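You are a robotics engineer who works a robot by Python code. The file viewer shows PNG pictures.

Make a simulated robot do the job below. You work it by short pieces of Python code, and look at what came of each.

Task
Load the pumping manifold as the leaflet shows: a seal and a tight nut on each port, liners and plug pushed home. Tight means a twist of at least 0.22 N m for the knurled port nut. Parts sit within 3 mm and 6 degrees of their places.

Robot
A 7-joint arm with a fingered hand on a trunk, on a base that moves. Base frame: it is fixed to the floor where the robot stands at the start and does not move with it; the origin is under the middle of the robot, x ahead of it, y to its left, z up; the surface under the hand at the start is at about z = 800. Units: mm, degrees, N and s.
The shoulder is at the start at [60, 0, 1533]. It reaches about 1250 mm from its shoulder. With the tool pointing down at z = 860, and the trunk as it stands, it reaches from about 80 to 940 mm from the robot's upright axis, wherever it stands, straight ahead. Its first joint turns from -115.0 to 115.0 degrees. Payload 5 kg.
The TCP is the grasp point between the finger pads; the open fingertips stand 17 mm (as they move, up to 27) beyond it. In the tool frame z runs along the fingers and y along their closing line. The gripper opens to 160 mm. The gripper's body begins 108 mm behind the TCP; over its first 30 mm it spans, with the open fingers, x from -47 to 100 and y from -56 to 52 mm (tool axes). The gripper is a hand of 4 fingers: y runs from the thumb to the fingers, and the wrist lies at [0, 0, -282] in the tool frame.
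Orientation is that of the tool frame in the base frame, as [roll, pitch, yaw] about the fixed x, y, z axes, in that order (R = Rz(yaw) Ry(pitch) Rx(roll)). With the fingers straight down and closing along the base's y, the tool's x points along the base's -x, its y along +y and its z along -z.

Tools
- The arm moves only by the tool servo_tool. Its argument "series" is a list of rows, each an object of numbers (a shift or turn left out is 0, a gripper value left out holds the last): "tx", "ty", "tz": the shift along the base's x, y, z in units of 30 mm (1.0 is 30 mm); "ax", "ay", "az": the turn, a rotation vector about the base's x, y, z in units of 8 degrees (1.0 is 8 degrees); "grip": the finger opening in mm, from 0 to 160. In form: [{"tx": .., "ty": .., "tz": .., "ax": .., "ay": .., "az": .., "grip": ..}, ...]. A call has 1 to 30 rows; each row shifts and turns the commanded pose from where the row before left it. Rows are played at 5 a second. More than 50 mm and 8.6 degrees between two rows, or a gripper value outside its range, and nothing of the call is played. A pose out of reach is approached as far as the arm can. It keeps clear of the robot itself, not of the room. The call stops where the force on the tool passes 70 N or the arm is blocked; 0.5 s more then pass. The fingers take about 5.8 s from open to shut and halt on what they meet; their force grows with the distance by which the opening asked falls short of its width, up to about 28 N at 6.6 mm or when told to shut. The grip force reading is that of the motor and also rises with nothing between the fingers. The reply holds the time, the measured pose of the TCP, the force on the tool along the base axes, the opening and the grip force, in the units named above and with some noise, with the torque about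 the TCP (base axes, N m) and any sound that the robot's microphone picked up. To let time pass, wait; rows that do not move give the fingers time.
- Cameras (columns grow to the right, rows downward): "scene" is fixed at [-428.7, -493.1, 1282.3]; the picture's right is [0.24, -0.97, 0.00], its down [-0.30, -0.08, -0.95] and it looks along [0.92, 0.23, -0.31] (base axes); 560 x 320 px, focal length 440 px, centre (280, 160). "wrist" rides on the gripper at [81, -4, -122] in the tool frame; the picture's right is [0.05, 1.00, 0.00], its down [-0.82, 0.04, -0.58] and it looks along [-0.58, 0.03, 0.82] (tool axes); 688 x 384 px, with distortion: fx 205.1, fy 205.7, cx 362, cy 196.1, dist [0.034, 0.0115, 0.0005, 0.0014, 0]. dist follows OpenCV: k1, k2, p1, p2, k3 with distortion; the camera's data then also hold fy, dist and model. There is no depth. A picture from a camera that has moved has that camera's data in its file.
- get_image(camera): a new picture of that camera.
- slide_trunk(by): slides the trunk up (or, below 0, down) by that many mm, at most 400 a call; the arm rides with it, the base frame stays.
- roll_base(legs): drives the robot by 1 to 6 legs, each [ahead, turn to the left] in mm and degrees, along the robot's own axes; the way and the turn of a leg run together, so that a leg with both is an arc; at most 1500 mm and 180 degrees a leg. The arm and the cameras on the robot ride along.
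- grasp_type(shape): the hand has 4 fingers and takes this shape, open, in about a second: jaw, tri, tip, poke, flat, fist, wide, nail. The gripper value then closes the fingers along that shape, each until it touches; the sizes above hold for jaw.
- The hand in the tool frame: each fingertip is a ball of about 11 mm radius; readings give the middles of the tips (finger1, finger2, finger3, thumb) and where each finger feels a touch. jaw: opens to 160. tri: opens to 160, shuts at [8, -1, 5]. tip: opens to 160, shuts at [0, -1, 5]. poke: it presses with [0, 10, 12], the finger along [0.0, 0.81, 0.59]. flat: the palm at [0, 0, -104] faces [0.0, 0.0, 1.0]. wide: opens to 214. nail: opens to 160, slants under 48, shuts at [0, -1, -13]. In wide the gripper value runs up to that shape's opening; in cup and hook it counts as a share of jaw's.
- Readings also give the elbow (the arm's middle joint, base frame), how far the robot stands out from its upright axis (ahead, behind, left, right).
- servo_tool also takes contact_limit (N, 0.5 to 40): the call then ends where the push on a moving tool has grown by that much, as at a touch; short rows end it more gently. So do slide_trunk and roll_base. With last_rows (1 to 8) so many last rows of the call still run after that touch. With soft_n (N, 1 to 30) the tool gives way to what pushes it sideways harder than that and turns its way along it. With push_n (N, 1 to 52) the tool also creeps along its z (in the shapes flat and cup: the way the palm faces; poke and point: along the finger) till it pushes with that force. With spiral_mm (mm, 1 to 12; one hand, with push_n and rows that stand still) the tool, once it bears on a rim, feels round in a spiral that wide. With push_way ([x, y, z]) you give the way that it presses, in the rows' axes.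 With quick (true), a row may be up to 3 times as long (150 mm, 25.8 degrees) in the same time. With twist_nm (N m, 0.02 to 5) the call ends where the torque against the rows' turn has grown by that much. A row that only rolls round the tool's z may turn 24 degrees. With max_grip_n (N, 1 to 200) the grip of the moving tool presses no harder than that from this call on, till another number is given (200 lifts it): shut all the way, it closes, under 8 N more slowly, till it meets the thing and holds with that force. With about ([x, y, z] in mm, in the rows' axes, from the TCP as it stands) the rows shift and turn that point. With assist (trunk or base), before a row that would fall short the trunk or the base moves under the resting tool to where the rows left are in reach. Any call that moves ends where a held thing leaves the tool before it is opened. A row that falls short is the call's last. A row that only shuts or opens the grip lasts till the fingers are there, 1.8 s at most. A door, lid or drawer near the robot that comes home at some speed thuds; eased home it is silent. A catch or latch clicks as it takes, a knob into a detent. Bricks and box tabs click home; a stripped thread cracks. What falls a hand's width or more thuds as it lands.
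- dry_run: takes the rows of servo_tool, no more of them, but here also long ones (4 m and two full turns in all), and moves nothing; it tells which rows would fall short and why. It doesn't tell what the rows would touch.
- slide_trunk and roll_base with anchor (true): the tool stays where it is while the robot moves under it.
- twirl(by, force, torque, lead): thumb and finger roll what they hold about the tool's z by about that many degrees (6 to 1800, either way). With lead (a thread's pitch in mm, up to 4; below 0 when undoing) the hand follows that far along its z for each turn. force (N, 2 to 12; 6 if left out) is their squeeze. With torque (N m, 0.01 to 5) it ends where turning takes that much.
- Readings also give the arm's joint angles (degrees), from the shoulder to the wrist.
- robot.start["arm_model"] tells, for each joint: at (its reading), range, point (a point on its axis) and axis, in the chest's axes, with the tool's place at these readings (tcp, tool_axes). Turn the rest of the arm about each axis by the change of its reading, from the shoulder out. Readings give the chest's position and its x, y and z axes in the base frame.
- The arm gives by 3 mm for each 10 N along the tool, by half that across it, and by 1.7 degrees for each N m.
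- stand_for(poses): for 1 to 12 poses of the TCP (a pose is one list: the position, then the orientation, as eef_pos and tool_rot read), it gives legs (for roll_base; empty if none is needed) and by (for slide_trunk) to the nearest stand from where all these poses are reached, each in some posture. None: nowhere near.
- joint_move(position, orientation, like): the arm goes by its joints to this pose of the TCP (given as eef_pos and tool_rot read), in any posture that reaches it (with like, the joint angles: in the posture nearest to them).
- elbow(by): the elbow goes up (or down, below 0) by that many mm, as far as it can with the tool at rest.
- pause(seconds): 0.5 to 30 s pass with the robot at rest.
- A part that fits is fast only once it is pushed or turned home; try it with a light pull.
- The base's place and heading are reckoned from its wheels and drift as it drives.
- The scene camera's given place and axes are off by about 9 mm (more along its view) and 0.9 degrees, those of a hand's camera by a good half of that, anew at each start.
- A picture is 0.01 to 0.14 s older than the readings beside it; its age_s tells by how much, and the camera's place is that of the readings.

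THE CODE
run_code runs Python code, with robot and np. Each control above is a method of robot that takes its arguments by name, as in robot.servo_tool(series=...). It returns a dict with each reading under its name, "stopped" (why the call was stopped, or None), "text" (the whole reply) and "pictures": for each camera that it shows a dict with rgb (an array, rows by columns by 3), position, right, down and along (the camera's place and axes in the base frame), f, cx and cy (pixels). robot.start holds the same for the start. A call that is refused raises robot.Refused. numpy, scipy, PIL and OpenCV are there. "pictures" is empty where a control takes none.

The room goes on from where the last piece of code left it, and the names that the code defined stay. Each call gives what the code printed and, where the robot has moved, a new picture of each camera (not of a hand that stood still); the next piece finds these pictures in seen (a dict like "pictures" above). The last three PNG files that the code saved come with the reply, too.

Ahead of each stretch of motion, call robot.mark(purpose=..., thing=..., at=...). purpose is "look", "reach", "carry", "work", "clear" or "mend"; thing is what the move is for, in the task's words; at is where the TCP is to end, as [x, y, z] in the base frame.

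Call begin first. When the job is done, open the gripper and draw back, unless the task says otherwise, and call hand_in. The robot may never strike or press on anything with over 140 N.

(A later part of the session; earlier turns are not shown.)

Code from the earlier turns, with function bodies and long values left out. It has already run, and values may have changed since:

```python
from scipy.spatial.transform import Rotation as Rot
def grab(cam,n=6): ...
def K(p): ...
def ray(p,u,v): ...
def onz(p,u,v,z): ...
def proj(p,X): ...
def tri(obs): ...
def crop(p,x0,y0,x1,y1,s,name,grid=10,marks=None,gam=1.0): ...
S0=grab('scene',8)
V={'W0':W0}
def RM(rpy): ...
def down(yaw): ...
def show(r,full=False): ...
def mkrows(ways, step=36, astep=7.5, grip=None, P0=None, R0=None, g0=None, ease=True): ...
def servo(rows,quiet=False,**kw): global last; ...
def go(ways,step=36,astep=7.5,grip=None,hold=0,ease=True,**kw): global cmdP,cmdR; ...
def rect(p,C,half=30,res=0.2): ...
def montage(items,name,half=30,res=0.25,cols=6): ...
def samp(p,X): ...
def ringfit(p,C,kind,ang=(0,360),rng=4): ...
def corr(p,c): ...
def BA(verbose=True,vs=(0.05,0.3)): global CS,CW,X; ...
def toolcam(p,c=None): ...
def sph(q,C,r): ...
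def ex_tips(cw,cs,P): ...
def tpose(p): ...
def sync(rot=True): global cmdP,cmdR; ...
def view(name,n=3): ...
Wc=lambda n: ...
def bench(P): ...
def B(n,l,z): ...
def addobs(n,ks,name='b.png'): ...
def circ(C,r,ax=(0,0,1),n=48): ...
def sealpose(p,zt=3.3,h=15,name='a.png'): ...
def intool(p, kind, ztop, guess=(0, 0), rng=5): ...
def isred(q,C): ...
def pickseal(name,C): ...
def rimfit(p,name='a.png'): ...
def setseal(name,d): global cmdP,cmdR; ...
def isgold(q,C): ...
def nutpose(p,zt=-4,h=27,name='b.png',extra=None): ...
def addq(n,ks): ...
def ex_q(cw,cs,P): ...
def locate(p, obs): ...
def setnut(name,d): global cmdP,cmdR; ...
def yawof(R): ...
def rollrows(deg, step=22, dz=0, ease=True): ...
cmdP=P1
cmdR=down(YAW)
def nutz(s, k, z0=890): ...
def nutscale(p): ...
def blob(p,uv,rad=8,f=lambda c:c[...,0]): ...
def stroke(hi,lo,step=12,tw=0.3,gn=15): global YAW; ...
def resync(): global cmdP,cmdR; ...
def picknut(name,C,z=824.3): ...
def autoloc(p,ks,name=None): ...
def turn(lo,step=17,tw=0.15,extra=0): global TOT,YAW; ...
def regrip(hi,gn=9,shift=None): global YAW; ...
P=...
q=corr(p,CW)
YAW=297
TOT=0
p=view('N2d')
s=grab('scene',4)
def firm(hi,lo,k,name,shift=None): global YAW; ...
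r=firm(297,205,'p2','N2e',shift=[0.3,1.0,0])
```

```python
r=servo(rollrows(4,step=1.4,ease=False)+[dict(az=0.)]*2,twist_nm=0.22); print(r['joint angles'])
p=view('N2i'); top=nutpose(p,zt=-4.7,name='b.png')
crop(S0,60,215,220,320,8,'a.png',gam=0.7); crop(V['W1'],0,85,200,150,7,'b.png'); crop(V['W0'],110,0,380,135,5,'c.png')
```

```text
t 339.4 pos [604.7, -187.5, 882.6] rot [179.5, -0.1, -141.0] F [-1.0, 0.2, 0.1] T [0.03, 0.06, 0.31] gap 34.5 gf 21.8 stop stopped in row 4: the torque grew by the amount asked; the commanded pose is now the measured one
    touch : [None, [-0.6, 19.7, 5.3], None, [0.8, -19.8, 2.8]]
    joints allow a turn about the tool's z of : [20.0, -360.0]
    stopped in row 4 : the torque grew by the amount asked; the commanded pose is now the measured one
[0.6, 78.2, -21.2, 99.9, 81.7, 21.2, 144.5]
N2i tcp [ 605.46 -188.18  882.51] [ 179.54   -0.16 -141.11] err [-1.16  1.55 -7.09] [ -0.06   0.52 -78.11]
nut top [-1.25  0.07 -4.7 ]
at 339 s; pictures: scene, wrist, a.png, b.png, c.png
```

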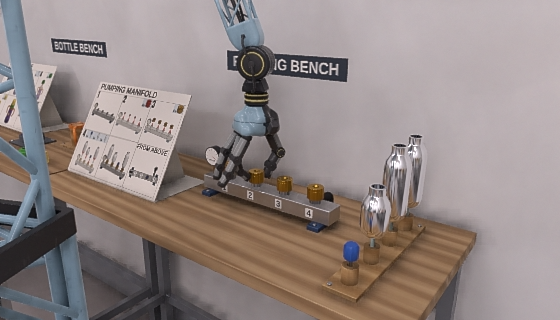

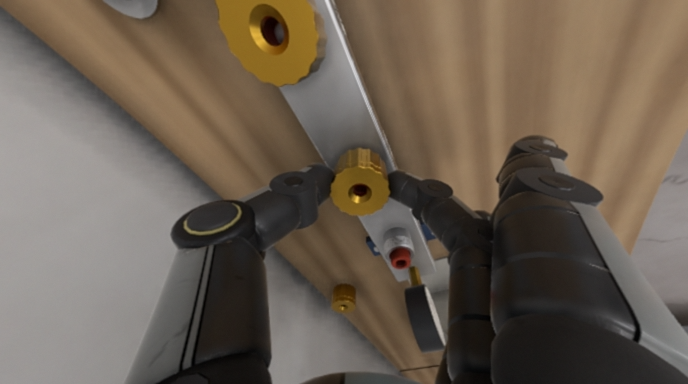

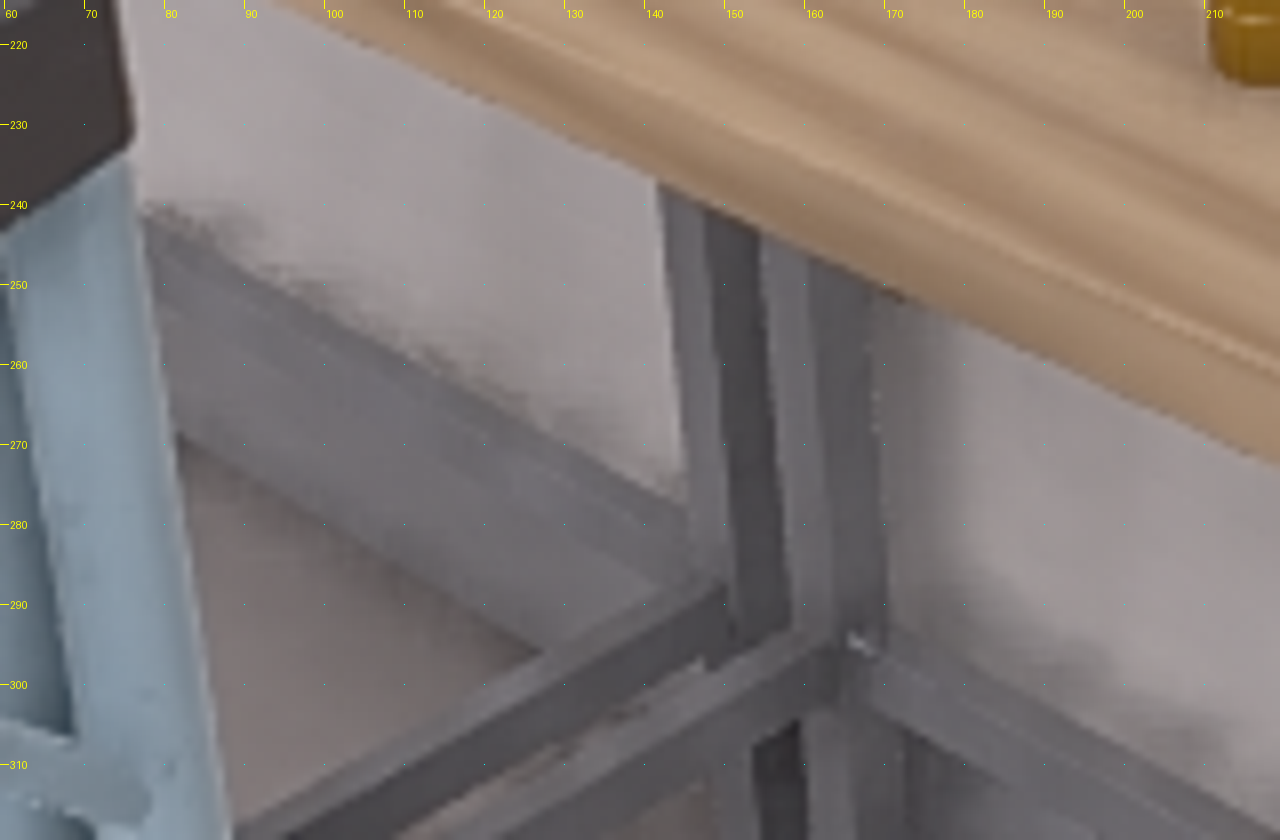

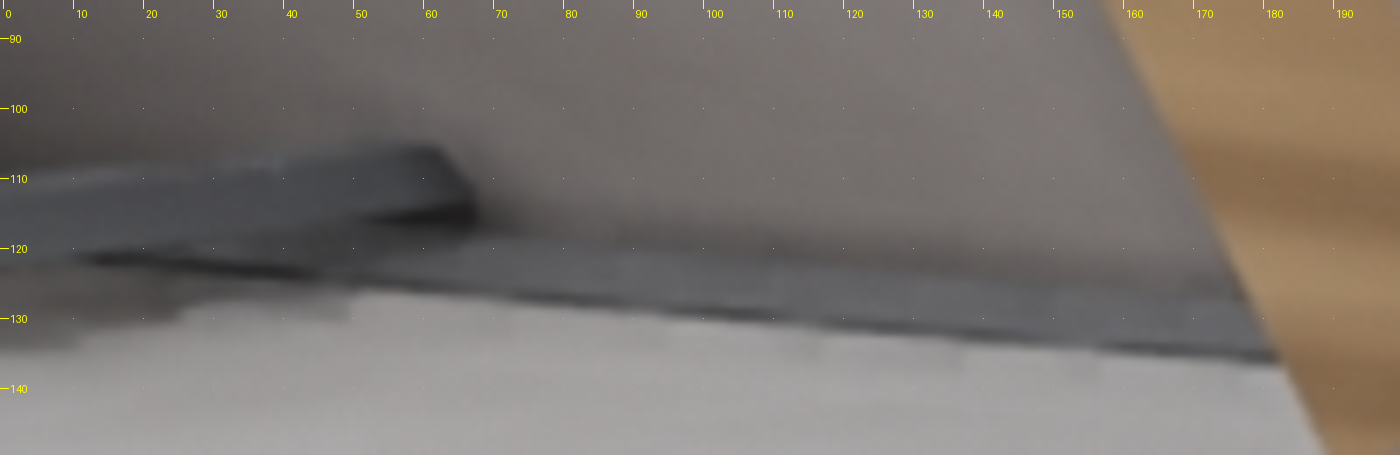

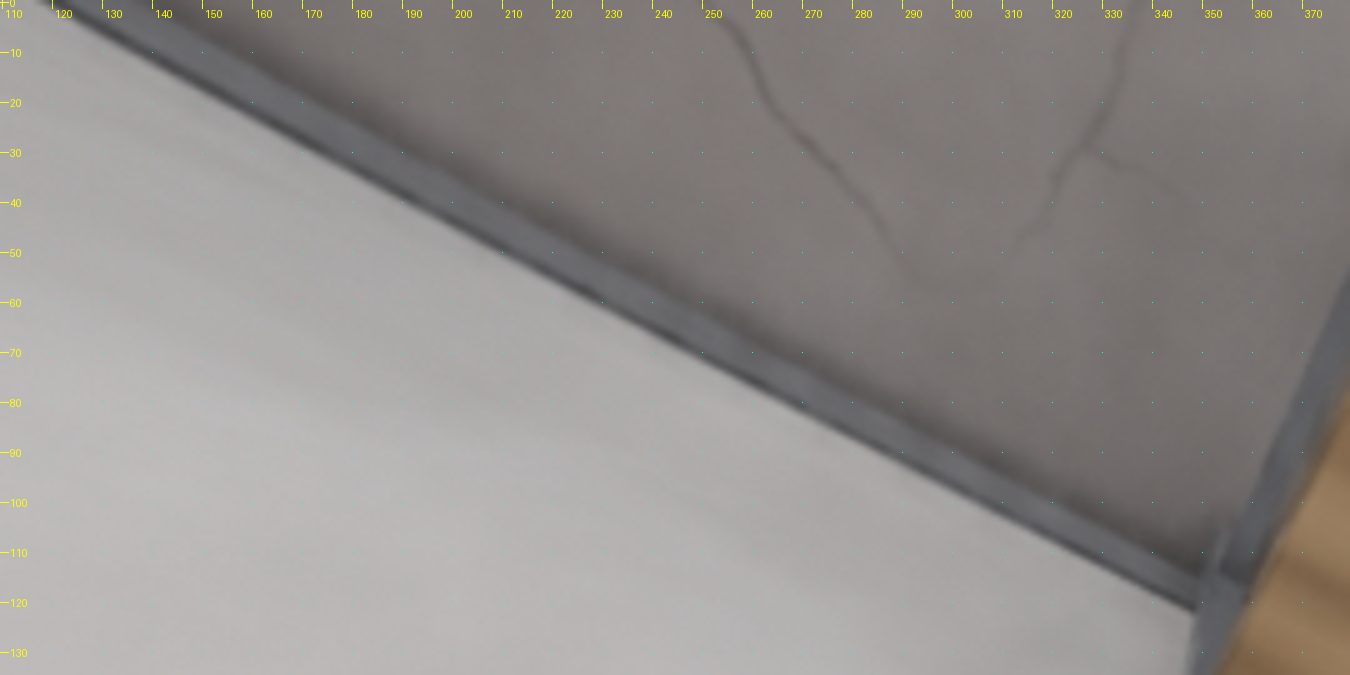

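```python
SC=corr(S0,CS)
print('floor line',bench(onz(SC,82,268.8,0)),bench(onz(SC,126,296,0)),bench(onz(Wc('W1'),176,127,0)),bench(onz(Wc('W0'),345,113.7,0)))
for z in (100,120,140): print('top',z,bench(onz(SC,100,253.5,z)),bench(onz(Wc('W1'),180,136.5,z)),bench(onz(Wc('W0'),345,120.6,z)))
print('bench back',bench(onz(Wc('N2a'),95,90,801)),bench(onz(Wc('N2a'),30,192,801)),bench(onz(Wc('P1a'),205,100,801)))
Ds=[]
for n in ['N2a','N2b','N2d','N2i']:
    C=ringfit(Wc(n),X['nD'],'n',rng=6); print(n,C,bench(C)); Ds.append(C)
crop(V['N2a'],0,120,344,384,4,'a.png',grid=20,gam=0.7); crop(V['P1a'],250,180,480,384,5,'b.png',grid=20,gam=0.7)
nD=np.array([821.7,-29.3,828.2])
def tilt(yaw,deg,dirdeg):
    # lean the hand's top toward direction dirdeg
    d=np.array([np.cos(np.radians(dirdeg)),np.sin(np.radians(dirdeg)),0]); return Rot.from_rotvec(np.cross([0,0,1],d)*np.radians(deg))*down(yaw)
resync()
for yaw in (170,185,200,215):
  for tl in (10,20):
    Rg=tilt(yaw,tl,170)
    rows,_,_=mkrows([(cmdP+[0,0,70],None),(B(95,20,965),Rg),(np.r_[nD[:2],824],None)],step=100,astep=20)
    d=robot.dry_run(series=rows); print(yaw,tl,d['text'][:300])
```

```text
floor line [ 184.34 1248.14    0.  ] [179.49 862.46   0.  ] [  175.77 -1290.53     0.  ] [ 183.18 -608.46    0.  ]
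top 100 [ 239.07 1149.76  100.  ] [  188.42 -1207.37   100.  ] [ 189.78 -597.68  100.  ]
top 120 [ 220.75 1116.86  120.  ] [  180.41 -1190.08   120.  ] [ 184.19 -598.55  120.  ]
top 140 [ 202.43 1083.96  140.  ] [  172.4  -1172.79   140.  ] [ 178.59 -599.42  140.  ]
bench back [182.67  93.29 801.  ] [178.6  286.77 801.  ] [178.4  -18.11 801.  ]
N2a [822.88 -29.09 828.06] [138.89 140.59 828.06]
N2b [821.75 -29.15 828.06] [137.87 140.1  828.06]
N2d [816.32 -33.07 828.06] [134.39 134.38 828.06]
N2i [819.46 -31.38 828.06] [136.63 137.15 828.06]
170 10 would fall short: row 4, 5, 6, 7, 8 (row 4: joint 7 at its end (1 is at the shoulder); short by 30.0 mm and 11.0 degrees; another posture of the arm reaches the last pose; with assist the robot looks for a place from which the rows are in reach)
fingertips at the last pose, as now bent (base frame):
170 20 every row is in reach
fingertips at the last pose, as now bent (base frame): [[813.0, 76.0, 811.0], [829.0, -4.0, 818.0], [868.0, 60.0, 830.0], [818.0, -58.0, 820.0]]
185 10 would fall short: row 4, 5, 6, 7 (row 4: joint 7 at its end (1 is at the shoulder); short by 49.0 mm and 10.0 degrees; another posture of the arm reaches the last pose; with assist the robot looks for a place from which the rows are in reach)
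fingertips at the last pose, as now bent (base frame): [[
185 20 every row is in reach
fingertips at the last pose, as now bent (base frame): [[788.0, 70.0, 803.0], [822.0, -4.0, 816.0], [846.0, 69.0, 822.0], [825.0, -58.0, 823.0]]
200 10 would fall short: row 5, 6, 7 (row 5: joint 7 at its end (1 is at the shoulder); short by 78.0 mm and 0.0 degrees; another posture of the arm reaches the last pose; with assist the robot looks for a place from which the rows are in reach)
fingertips at the last pose, as now bent (base frame): [[761.
200 20 every row is in reach
fingertips at the last pose, as now bent (base frame): [[765.0, 56.0, 795.0], [816.0, -5.0, 814.0], [821.0, 71.0, 812.0], [832.0, -57.0, 825.0]]
215 10 would fall short: row 6, 7 (row 6: joint 7 at its end (1 is at the shoulder); short by 32.0 mm and 0.0 degrees; another posture of the arm reaches the last pose; with assist the robot looks for a place from which the rows are in reach)
fingertips at the last pose, as now bent (base frame): [[741.0, 
215 20 every row is in reach
fingertips at the last pose, as now bent (base frame): [[746.0, 37.0, 790.0], [810.0, -8.0, 812.0], [796.0, 66.0, 804.0], [839.0, -53.0, 827.0]]
at 339 s; pictures: scene, wrist, a.png, b.png
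```

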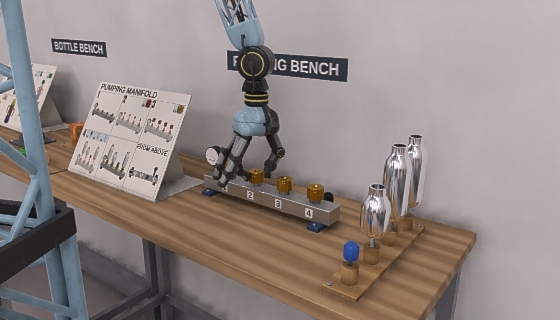

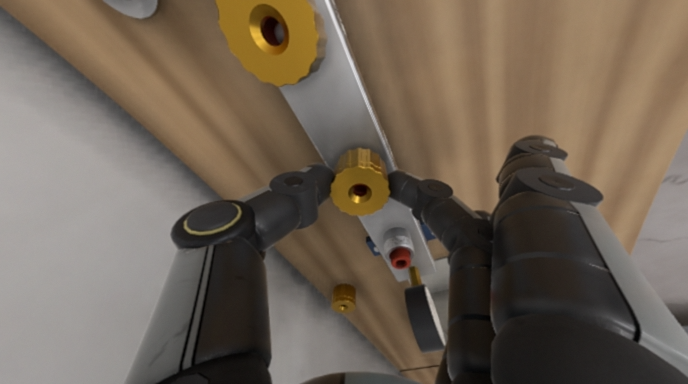

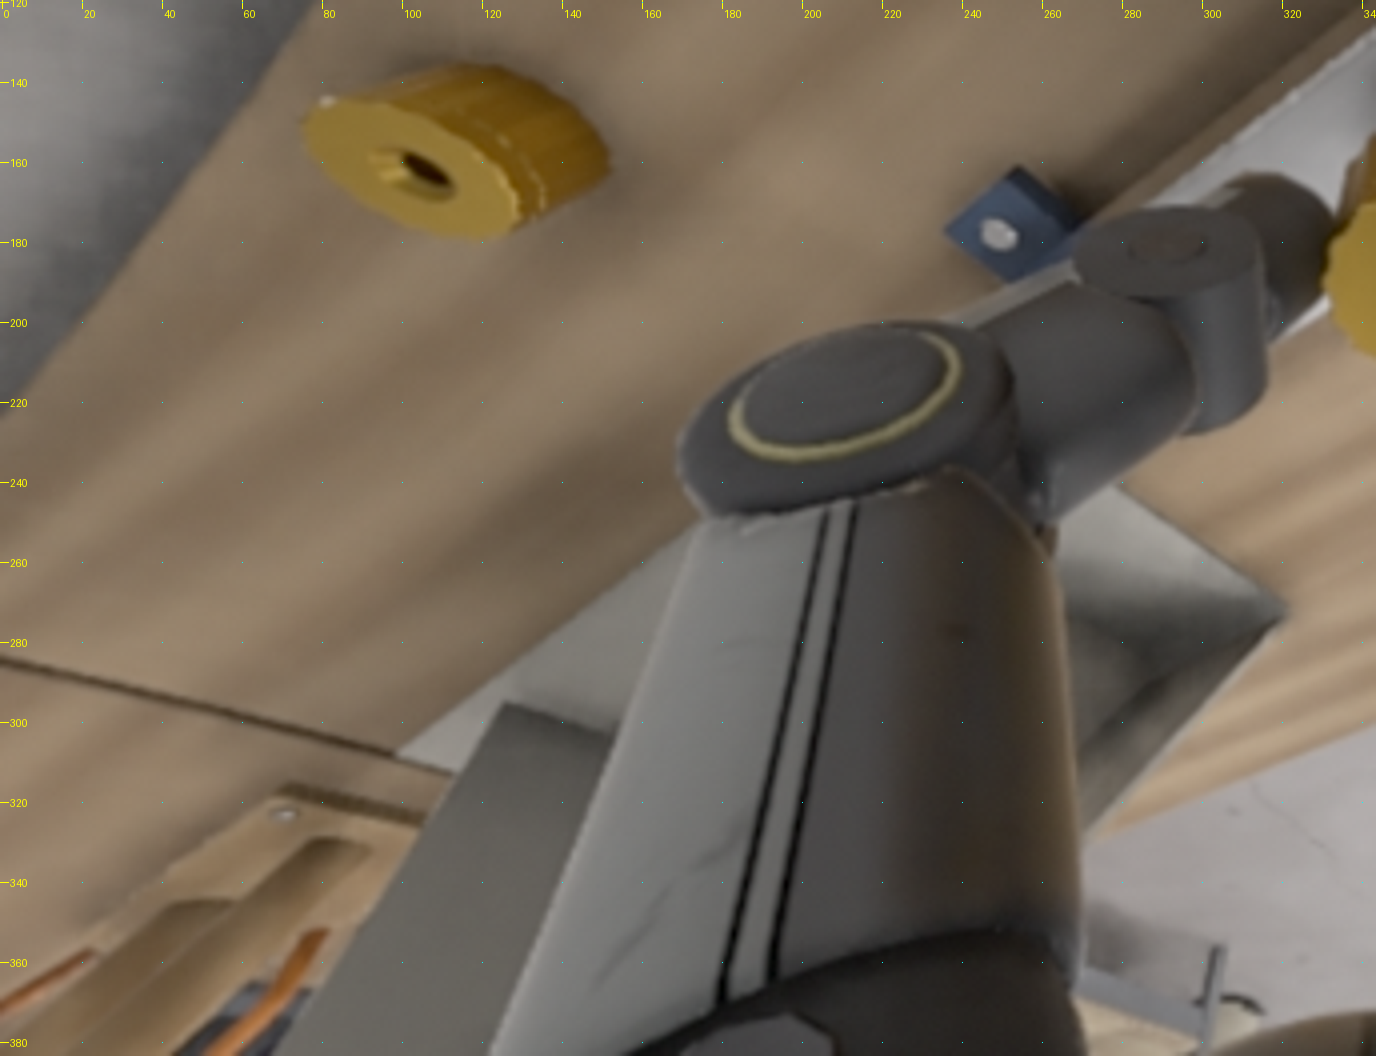

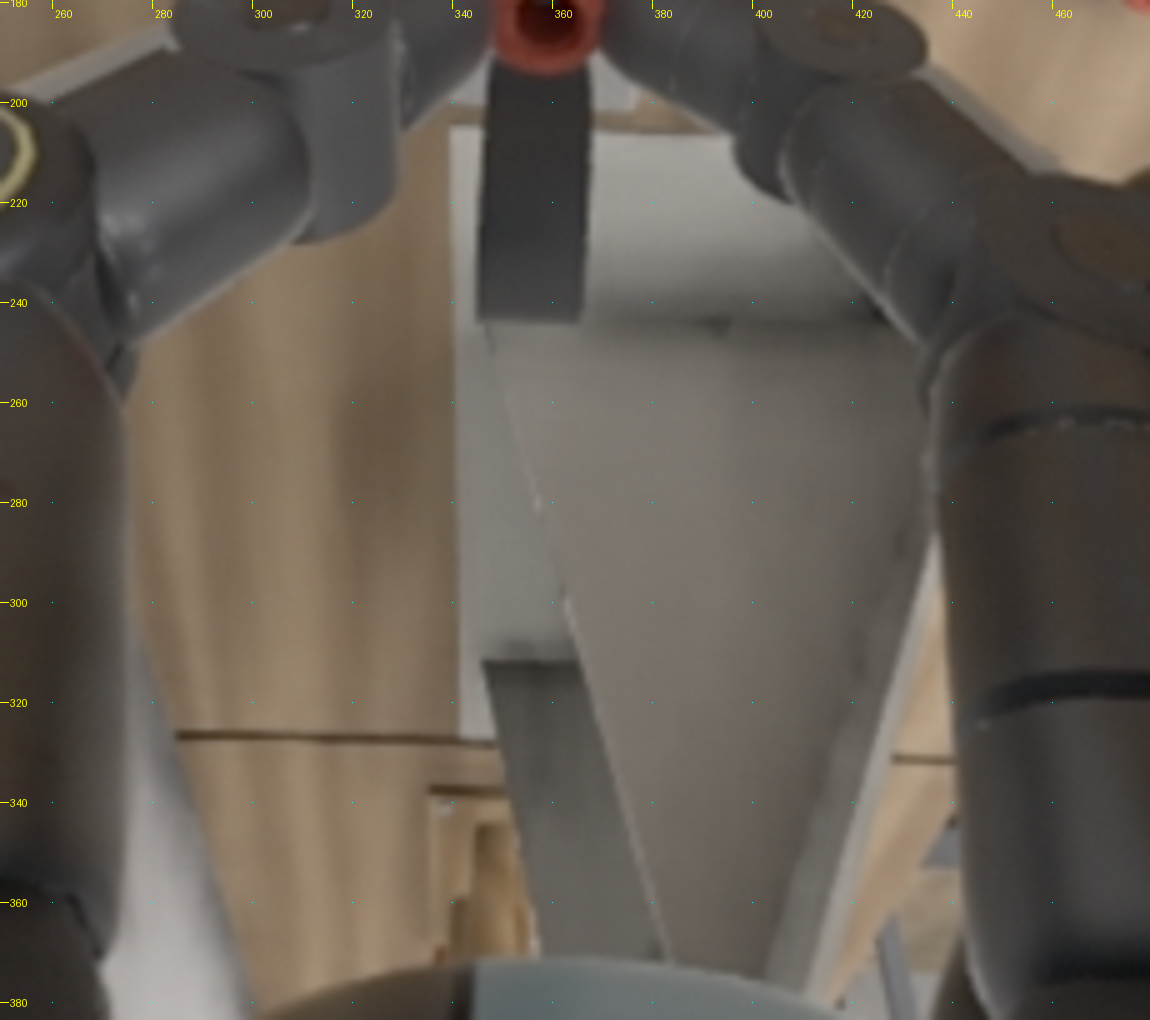

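```python
def seg(a,b,r,n=6): return [(np.array(a)+(np.array(b)-np.array(a))*t,r) for t in np.linspace(0,1,n)]
def handmodel(gap=56,spare='open'):
    h=gap/2; S={}
    S['thumb']=seg([0,-h-12,4],[0,-h-26,-15],14)+seg([0,-h-26,-15],[0,-52-h*.65,-52],16)+seg([0,-52-h*.65,-52],[0,-35,-105],16)
    S['f2']=seg([0,h+10,6],[0,h+33,-9],11)+seg([0,h+33,-9],[0,56+h*.65,-50],13)+seg([0,56+h*.65,-50],[0,35,-105],13)
    for nm,x in (('f1',30),('f3',-30)):
        tip=[x,124,-14] if spare=='open' else [x,96,5]; mid=[x,85,-58] if spare=='open' else [x,78,-52]; dj=[x,110,-33] if spare=='open' else [x,96,-18]
        S[nm]=seg(tip,dj,11)+seg(dj,mid,12)+seg(mid,[x,35,-105],13)
    S['palm']=[(np.array([x,y,z]),28) for x in(-22,22) for y in (-28,24) for z in (-132,-145)]
    S['cam']=[(np.array([86,y,-130]),20) for y in(-18,-4,10)]+seg([50,0,-150],[85,0,-145],10)
    S['wrist']=seg([0,0,-180],[0,0,-250],34)+[(np.array([0,0,-282]),48)]+seg([0,0,-300],[0,0,-500],42)
    return S
def dcyl(P,c,r,z0,z1):
    a=np.hypot(P[0]-c[0],P[1]-c[1])-r; b=max(z0-P[2],P[2]-z1); return np.hypot(max(a,0),max(b,0))+min(max(a,b),0)
def dbox(P,lo,hi): d=np.maximum(np.array(lo)-P,P-np.array(hi)); return np.linalg.norm(np.maximum(d,0))+min(d.max(),0)
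def dleaf(P):
    a=np.array([-165,805.]);b=np.array([-15,1067.]);x=P[[0,2]];t=np.clip((x-a)@(b-a)/((b-a)@(b-a)),0,1); return np.hypot(np.linalg.norm(x-a-t*(b-a)),max(121-P[1],0))-3
OB={'wall':lambda P:186-P[0],'table':lambda P:dbox(P,[-272,-600,760],[180,2000,801]),'leaf':dleaf,'strut':lambda P:dbox(P,[-100,200,800],[10,500,1040]),
'gauge':lambda P:dcyl(P[[1,2,0]],[62,902],26,-10,11),'mani':lambda P:dbox(P,[-26,-325,800],[26,80,848])}
for i in range(4): OB['nut%d'%(i+1)]=(lambda P,i=i:dcyl(P,[0,-90*i],20,848,888))
def liner(c,ztop,zb): return lambda P:min(dcyl(P,c,31,zb,ztop-42),dcyl(P,c,25,zb,ztop-28),dcyl(P,c,17,zb,ztop))
OB['short']=liner(bench(X['short']),969,860); OB['tall1']=liner(bench(X['tall1']),1029,860); OB['tall2']=liner(bench(X['tall2']),1029,860); OB['plug']=lambda P:dcyl(P,bench(X['plug']),16,800,884)
def clear(rows,H,P0=None,R0=None,skip=(),th=18):
    P=(cmdP if P0 is None else P0).copy(); R=cmdR if R0 is None else R0; best={}
    for i,w in enumerate(rows):
        P=P+30*np.array([w.get(k,0) for k in('tx','ty','tz')]); R=Rot.from_rotvec(np.radians(8*np.array([w.get(k,0) for k in('ax','ay','az')])))*R
        for nm,ss in H.items():
            W=R.apply(np.array([s[0] for s in ss],float))+P
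            for w_,s in zip(W,ss):
                b=bench(w_)
                for o,f in OB.items():
                    if o in skip: continue
                    d=f(b)-s[1]
                    if d<best.get((nm,o),(th,0))[0]: best[(nm,o)]=(round(float(d),1),i)
    print(len(rows),'rows',sorted(best.items(),key=lambda t:t[1]))
for yaw,tl in ((160,20),(160,16),(165,18)):
    Rg=tilt(yaw,tl,yaw); G=np.r_[nD[:2],821.5]-Rg.apply([0,0,5])
    ways=[(cmdP+[0,0,35],None),(B(30,-80,955),tilt(200,8,200)),(B(95,-35,965),Rg),(B(132,105,910),None),(G+[0,0,50],None),(G,None)]
    rows,_,_=mkrows(ways); print(yaw,tl); clear(rows,handmodel(56))
    print(robot.dry_run(series=rows)['text'][:250])
    out=[(G+[-2,0,60],None),(B(120,50,955),None),(B(85,-20,980),tilt(190,tl,190)),(B(20,-15,972),tilt(230,tl,230)),(B(0,0,935),tilt(240,tl,240)),(B(0,0,892),None)]
    rows2,_,_=mkrows(out,P0=G,R0=Rg); clear(rows2,handmodel(38,'in'),P0=G,R0=Rg,skip=('nut1',))
    ra,_,_=mkrows(ways+out,step=70,astep=15); print(robot.dry_run(series=ra)['text'][:250])
```

```text
160 20
19 rows [(('thumb', 'nut2'), (5.5, 0)), (('thumb', 'table'), (7.4, 18)), (('f2', 'nut2'), (7.5, 0)), (('f2', 'table'), (8.6, 18)), (('wrist', 'leaf'), (8.9, 18)), (('cam', 'gauge'), (10.5, 18)), (('f1', 'table'), (17.1, 18))]
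every row is in reach
fingertips at the last pose, as now bent (base frame): [[830.0, 76.0, 814.0], [831.0, -5.0, 820.0], [882.0, 51.0, 832.0], [812.0, -56.0, 822.0]]
19 rows [(('f1', 'table'), (9.8, 0)), (('wrist', 'leaf'), (13.7, 0)), (('f3', 'wall'), (13.9, 0)), (('cam', 'gauge'), (14.4, 0))]
every row is in reach
fingertips at the last pose, as now bent (base frame): [[538.0, -77.0, 880.0], [619.0, -90.0, 886.0], [572.0, -31.0, 898.0], [666.0, -119.0, 888.0]]
160 16
19 rows [(('thumb', 'nut2'), (5.5, 0)), (('f2', 'nut2'), (7.5, 0)), (('thumb', 'table'), (7.5, 18)), (('f2', 'table'), (8.5, 18)), (('cam', 'gauge'), (14.9, 18))]
every row is in reach
fingertips at the last pose, as now bent (base frame): [[830.0, 77.0, 816.0], [832.0, -5.0, 820.0], [883.0, 51.0, 831.0], [812.0, -56.0, 822.0]]
19 rows [(('f1', 'table'), (11.8, 0)), (('f3', 'wall'), (13.3, 0))]
every row is in reach
fingertips at the last pose, as now bent (base frame): [[538.0, -78.0, 882.0], [618.0, -91.0, 886.0], [572.0, -31.0, 896.0], [666.0, -119.0, 888.0]]
165 18
18 rows [(('cam', 'gauge'), (3.4, 17)), (('thumb', 'nut2'), (5.5, 0)), (('f2', 'nut2'), (7.5, 0)), (('thumb', 'table'), (7.5, 17)), (('f2', 'table'), (8.5, 17))]
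every row is in reach
fingertips at the last pose, as now bent (base frame): [[821.0, 77.0, 815.0], [829.0, -4.0, 820.0], [875.0, 56.0, 831.0], [814.0, -57.0, 822.0]]
19 rows [(('cam', 'gauge'), (8.3, 0)), (('f1', 'table'), (10.4, 0)), (('thumb', 'table'), (17.6, 0))]
every row is in reach
fingertips at the last pose, as now bent (base frame): [[538.0, -77.0, 881.0], [619.0, -90.0, 886.0], [572.0, -31.0, 897.0], [666.0, -119.0, 888.0]]
at 339 s; pictures: scene, wrist
```

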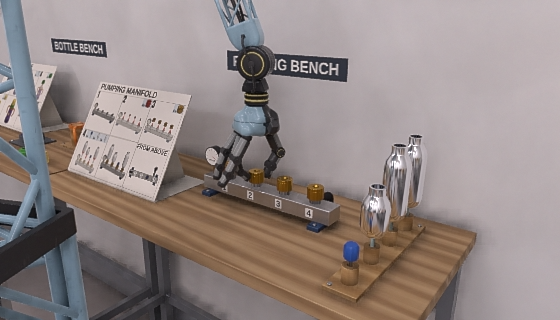

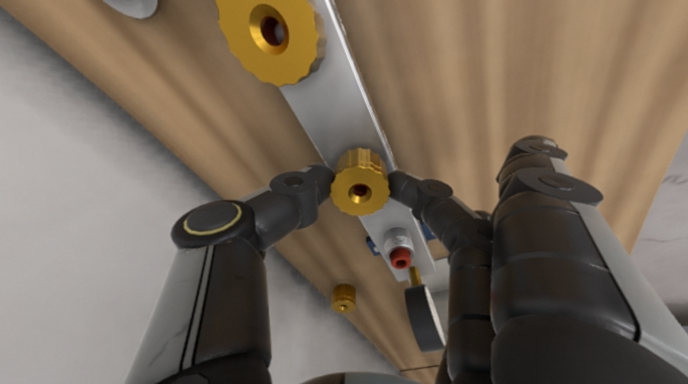

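```python
robot.mark(purpose='clear',thing='port nut',at=[605,-188,918])
r=servo([dict(grip=55)]); resync()
TL=16; Rg=tilt(160,TL,160); G=np.r_[nD[:2],820.5]-Rg.apply([0,0,5])
robot.mark(purpose='reach',thing='port nut',at=[float(v) for v in G.round()])
r=go([(cmdP+[0,0,35],None),(B(30,-80,955),tilt(200,8,200)),(B(95,-35,965),Rg),(B(132,105,910),None),(G+[0,0,42],None)],step=30,astep=6.5,hold=2)
print(r['joint angles'],r['elbow'])
p=view('ND1'); q=corr(p,CW); C=ringfit(q,nD,'n',rng=6); print(C,isgold(q,C)); crop(p,290,120,430,220,6,'a.png',marks=proj(q,circ(C,20)))
s=grab('scene',3); crop(s,150,0,310,190,5,'b.png')
```

```text
t 341.1 pos [604.9, -187.3, 882.5] rot [179.5, 0.0, -141.6] F [0.4, -0.3, 0.0] T [0.0, 0.0, 0.02] gap 55.6 gf 0.0 stop None
    mean force : [-0.3, -0.03, -0.01]
    joints allow a turn about the tool's z of : [20.0, -360.0]
t 345.6 pos [820.7, -29.3, 865.4] rot [-179.6, 15.9, 160.0] F [-0.1, 0.1, 0.6] T [0.01, 0.02, -0.02] gap 55.8 gf 0.1 stop None
    mean force : [0.9, 0.02, -0.34]
    joints allow a turn about the tool's z of : [40.0, -350.0]
[-1.4, 81.6, -2.3, 79.9, 135.2, -5.3, 155.6] [564.0, 12.3, 1562.0]
ND1 tcp [819.6  -30.27 866.77] [-179.72   15.8   159.99] err [-0.81 -1.44 -0.54] [-0.18  0.28 -0.09]
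[820.06 -29.2  828.2 ] 1.0
at 346 s; pictures: scene, wrist, a.png, b.png
```

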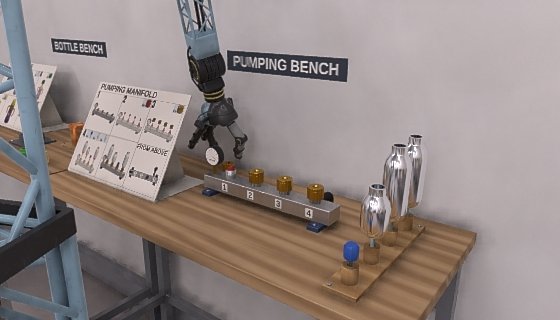

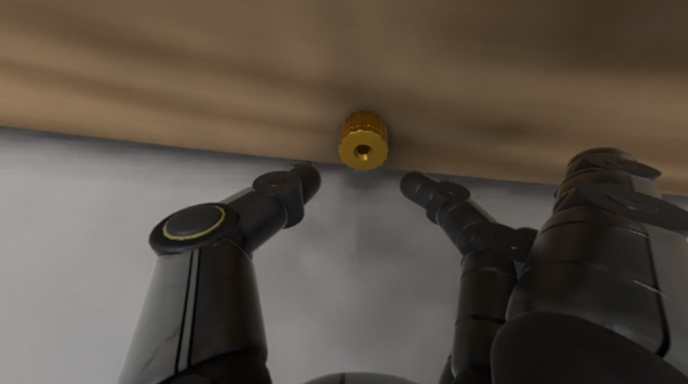

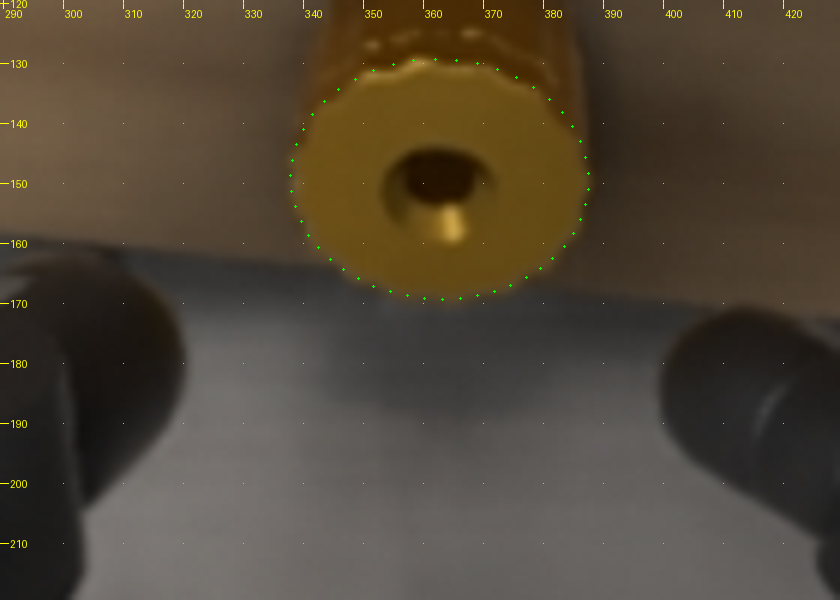

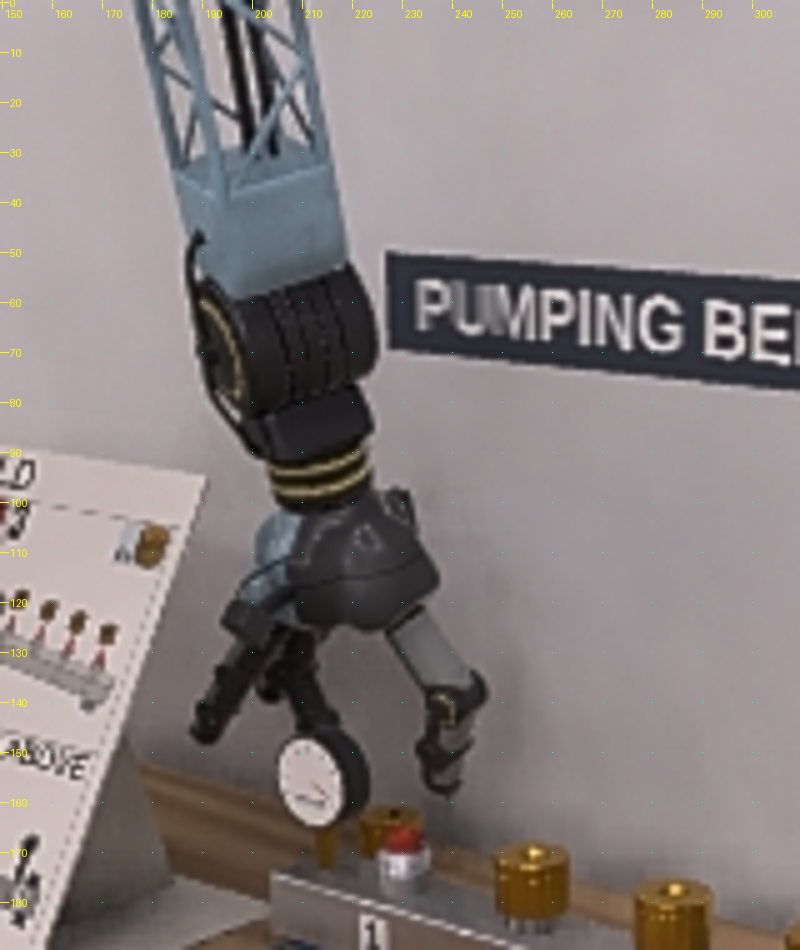

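```python
def nutrel(p,dz,name='b.png',guess=(0,0),extra=None):
    q=corr(p,CW); C=ringfit(q,p['P']+np.r_[guess,dz],'n',rng=5)
    m=[proj(q,circ(C,20)),proj(q,circ(C,7.7)),proj(q,circ(C-[0,0,27],20))]
    if extra is not None: m.append(extra)
    crop(p,310,115,410,215,9,name,marks=np.concatenate(m)); print('nut top rel TCP',C-p['P'],'gold',isgold(q,C)); return C-p['P']
r=go([(G+[-0.9,0.8,0],None)],step=12,contact_limit=5)
p=view('ND2'); dz=828.2-(p['P'][2]+p['eef'][2])/2; c=nutrel(p,dz,'a.png'); off=p['R'].inv().apply(np.r_[c[:2],0]-np.r_[p['R'].apply([0,0,5])[:2],0]); print(dz,off)
if not r['stopped'] and abs(off[0])<2 and isgold(corr(p,CW),p['P']+c)>.9:
    r=servo([dict(grip=30),dict(grip=30)],max_grip_n=10); print(r['fingertips'])
    p=view('ND3'); cD=nutrel(p,dz); Rpick=p['R']
```

```text
t 347.9 pos [818.4, -28.3, 826.5] rot [-179.7, 16.0, 160.2] F [0.6, 0.3, -0.4] T [0.0, 0.01, 0.03] gap 55.8 gf 0.0 stop None
    joints allow a turn about the tool's z of : [40.0, -350.0]
ND2 tcp [819.8  -28.83 824.82] [-179.7    15.93  160.18] err [ 0.3  -0.8  -0.49] [-0.25  0.16  0.1 ]
nut top rel TCP [ 2.24 -0.76  2.54] gold 1.0
2.542300010936742 [-0.96  0.08  0.27]
t 349.6 pos [818.3, -28.6, 826.6] rot [-179.6, 15.9, 160.1] F [0.1, 0.0, 0.2] T [0.0, 0.03, -0.02] gap 34.6 gf 10.1 stop None
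    mean force : [0.15, -0.22, -0.12]
    touch : [None, [-0.2, 18.8, 6.6], None, [0.1, -18.8, 3.6]]
    joints allow a turn about the tool's z of : [40.0, -350.0]
[[30.4, 104.7, -1.5], [0.1, 27.1, 6.2], [-30.5, 103.6, -0.2], [0.2, -28.7, 3.7]]
ND3 tcp [819.71 -29.09 824.94] [-179.67   15.95  160.18] err [ 0.2  -1.06 -0.36] [-0.28  0.16  0.09]
nut top rel TCP [ 1.97 -0.53  2.54] gold 1.0
at 350 s; pictures: scene, wrist, a.png, b.png
```

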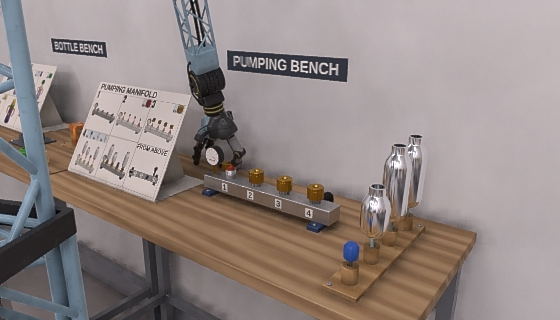

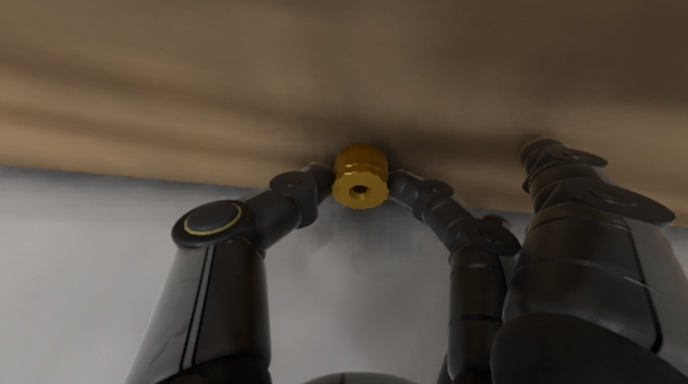

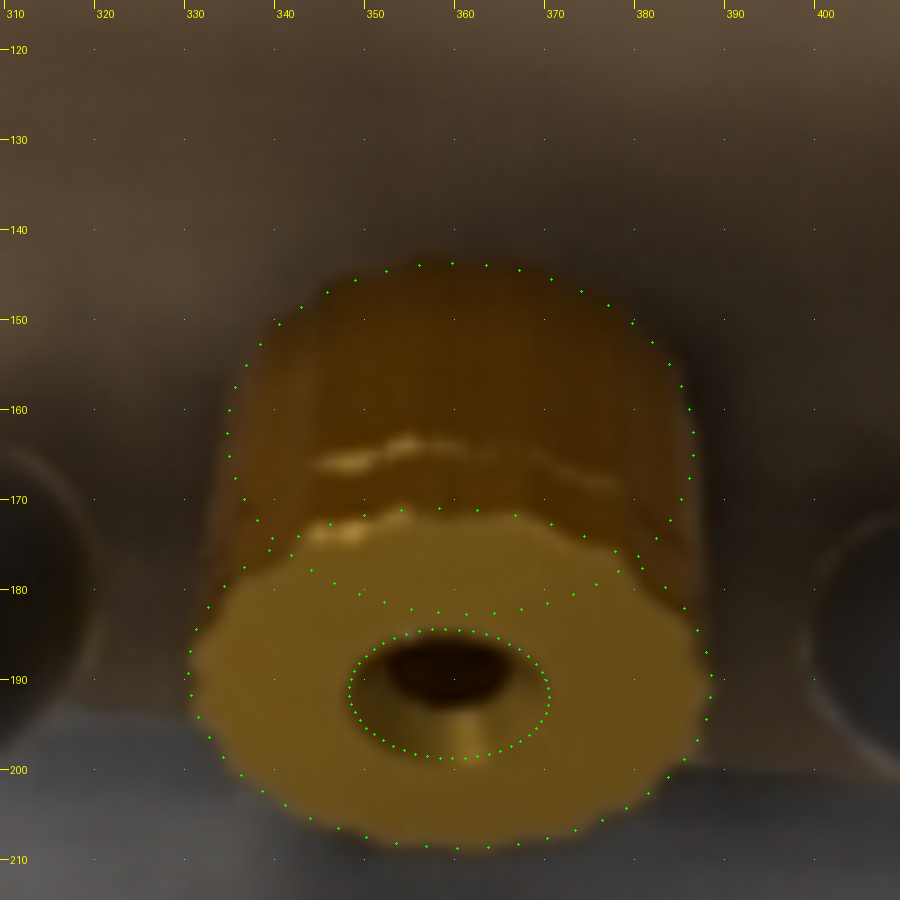

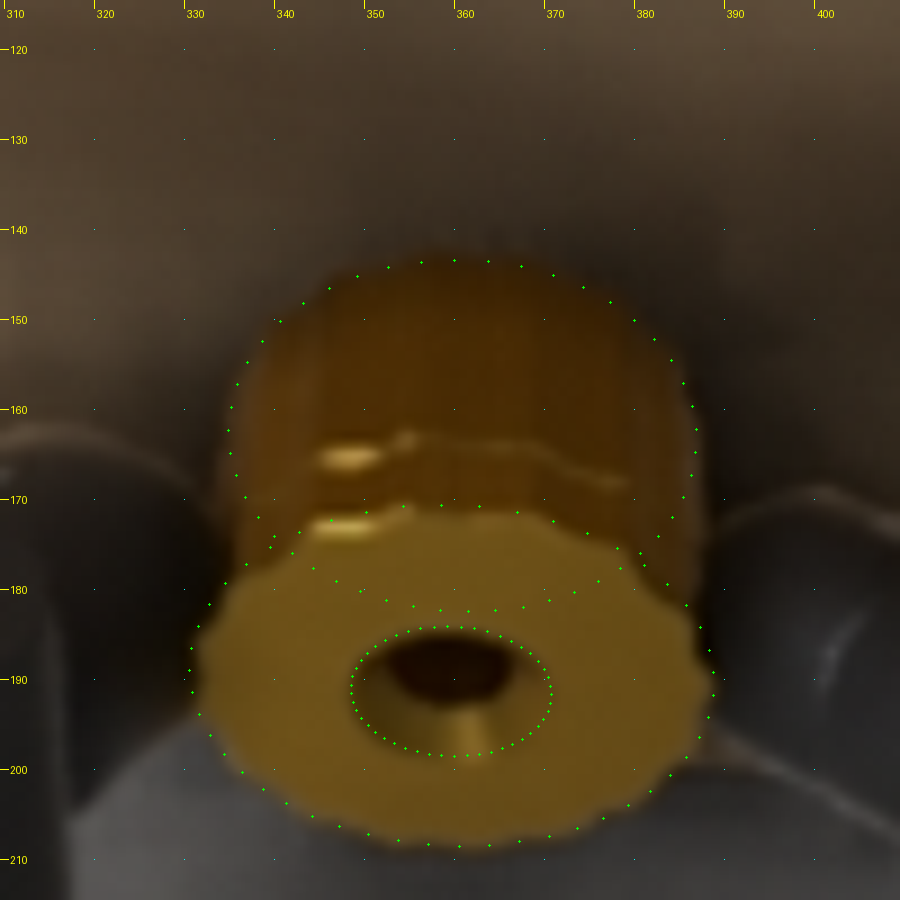

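```python
for y in (205,210,215,220,280,285,290,295):
    print(y,end=' '); clear([{}],handmodel(47),P0=np.r_[X['p1'][:2],885],R0=down(y),skip=('nut1','mani'),th=16); print('    ',end='');clear([{}],handmodel(38,'in'),P0=np.r_[X['p1'][:2],885],R0=down(y),skip=('nut1','mani'),th=16)
YS=225; Rs=tilt(YS,TL,YS); c1=(Rs*Rg.inv()).apply(cD); T=X['p1']-c1; T[2]=913.5
out=[(cmdP+[-2,0,60],None),(B(120,50,955),None),(B(85,-22,980),tilt(188,TL,188)),(B(20,-18,972),tilt(220,TL,220)),(T+[0,-2,22],Rs),(T,None)]
rows,_,_=mkrows(out,30,6.5); clear(rows,handmodel(38,'in'),skip=('nut1',))
robot.mark(purpose='carry',thing='port nut',at=[640,-106,891])
r=go(out,step=30,astep=6.5,hold=2); print(r['joint angles'])
p=view('N1a'); q=corr(p,CW); c=nutrel(p,2.6,guess=c1[:2],extra=np.r_[proj(q,circ(X['p1']-[0,0,25],13.2)),proj(q,circ(X['p1'],12.6))])
print('nut-port',p['P']+c-X['p1'],p['eef']+c-X['p1'])
s=grab('scene',4); crop(s,200,130,265,190,12,'a.png')
```

```text
205 1 rows [(('f2', 'gauge'), (12.9, 0))]
    1 rows [(('f2', 'gauge'), (12.1, 0))]
210 1 rows []
    1 rows [(('f2', 'gauge'), (15.2, 0))]
215 1 rows []
    1 rows []
220 1 rows []
    1 rows []
280 1 rows [(('thumb', 'gauge'), (14.3, 0))]
    1 rows [(('thumb', 'gauge'), (12.9, 0))]
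285 1 rows [(('thumb', 'gauge'), (11.2, 0))]
    1 rows [(('thumb', 'gauge'), (9.9, 0))]
290 1 rows [(('thumb', 'gauge'), (7.9, 0))]
    1 rows [(('thumb', 'gauge'), (6.7, 0))]
295 1 rows [(('thumb', 'gauge'), (4.6, 0))]
    1 rows [(('thumb', 'gauge'), (3.4, 0)), (('f1', 'nut2'), (11.3, 0))]
20 rows [(('f1', 'table'), (8.9, 0)), (('f3', 'wall'), (14.3, 0)), (('thumb', 'table'), (15.1, 0)), (('f2', 'table'), (16.2, 0))]
t 354.2 pos [636.9, -108.3, 912.9] rot [-179.9, 15.9, -134.9] F [-0.2, 0.2, -0.3] T [0.02, -0.01, -0.03] gap 34.3 gf 9.9 stop None
    mean force : [0.1, 0.02, -1.53]
    touch : [None, [0.1, 18.7, 6.3], None, [-0.5, -18.2, 3.6]]
    joints allow a turn about the tool's z of : [130.0, -290.0]
[6.2, 73.1, -12.2, 106.0, 108.3, 25.8, 108.1]
N1a tcp [ 638.47 -107.62  912.58] [ 179.94   15.9  -135.01] err [-0.63 -1.05 -0.92] [-0.03  0.11  0.  ]
nut top rel TCP [0.98 1.63 2.6 ] gold 1.0
nut-port [-0.96 -0.98 42.77] [-2.54 -1.66 43.09]
at 354 s; pictures: scene, wrist, b.png, a.png
```

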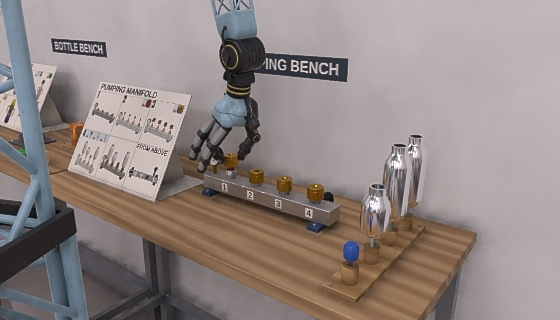

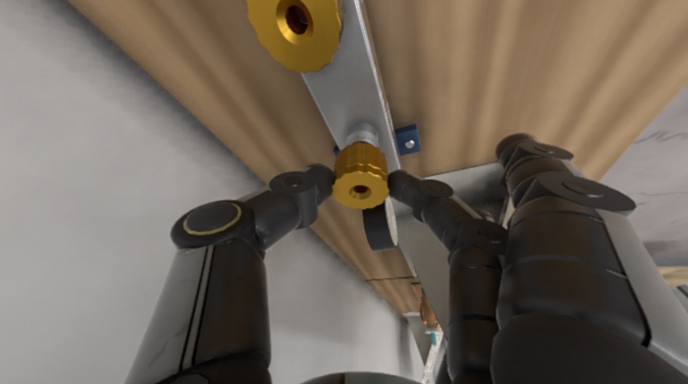

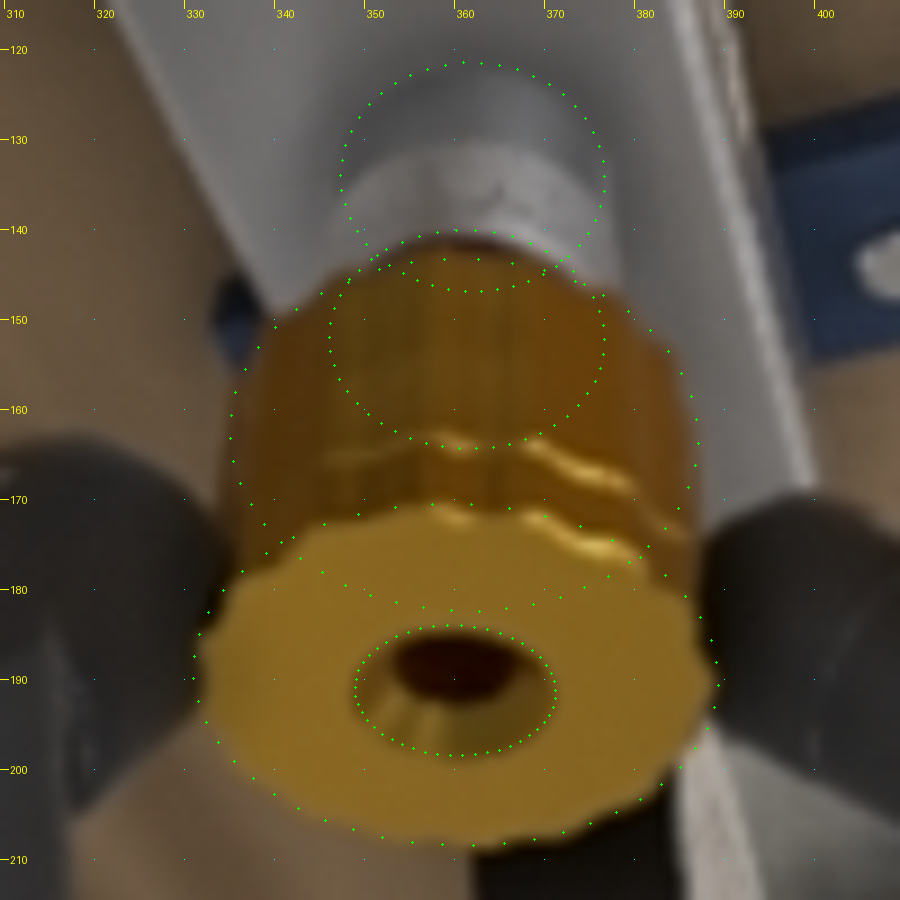

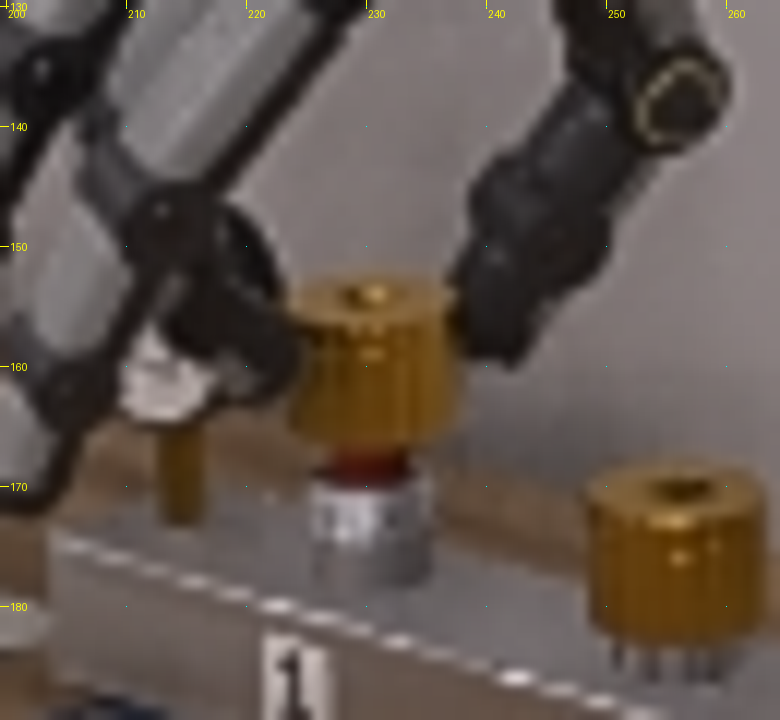

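```python
R0=cmdR; T=cmdP+[1.3,1.3,0]
r=go([(T-[0,0,6],None),(np.r_[T[:2],881],None)],step=3.5,contact_limit=3.5,ease=False)
cmdP=np.r_[T[:2],r['eef_pos'][2]]; cmdR=R0
p=view('N1b'); q=corr(p,CW); c=nutrel(p,2.6,guess=c1[:2],extra=proj(q,circ(X['p1']-[0,0,25],13.2)))
print('nut-port',p['P']+c-X['p1'],p['eef']+c-X['p1'])
s=grab('scene',4); crop(s,200,130,265,190,12,'a.png'); print(nutz(s,'p1'))
```

```text
t 356.5 pos [637.7, -106.8, 891.2] rot [180.0, 15.9, -134.9] F [0.0, 0.2, 0.4] T [0.01, 0.01, 0.03] gap 34.6 gf 10.1 stop stopped in row 9: the force on the tool changed by as much as was asked; the commanded pose now lies on the row's line, as far along as the tool got
    touch : [None, [0.9, 19.3, 6.5], None, [-0.1, -19.3, 3.9]]
    joints allow a turn about the tool's z of : [130.0, -260.0]
    stopped in row 9 : the force on the tool changed by as much as was asked; the commanded pose now lies on the row's line, as far along as the tool got
N1b tcp [ 640.13 -107.19  891.08] [ 179.92   15.85 -134.97] err [-0.27 -1.92 -0.12] [-0.05  0.16  0.05]
nut top rel TCP [0.98 1.63 2.6 ] gold 1.0
nut-port [ 0.69 -0.55 21.28] [-1.74 -0.16 21.39]
(892.59, 893.05)
at 356 s; pictures: scene, wrist, b.png, a.png
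```

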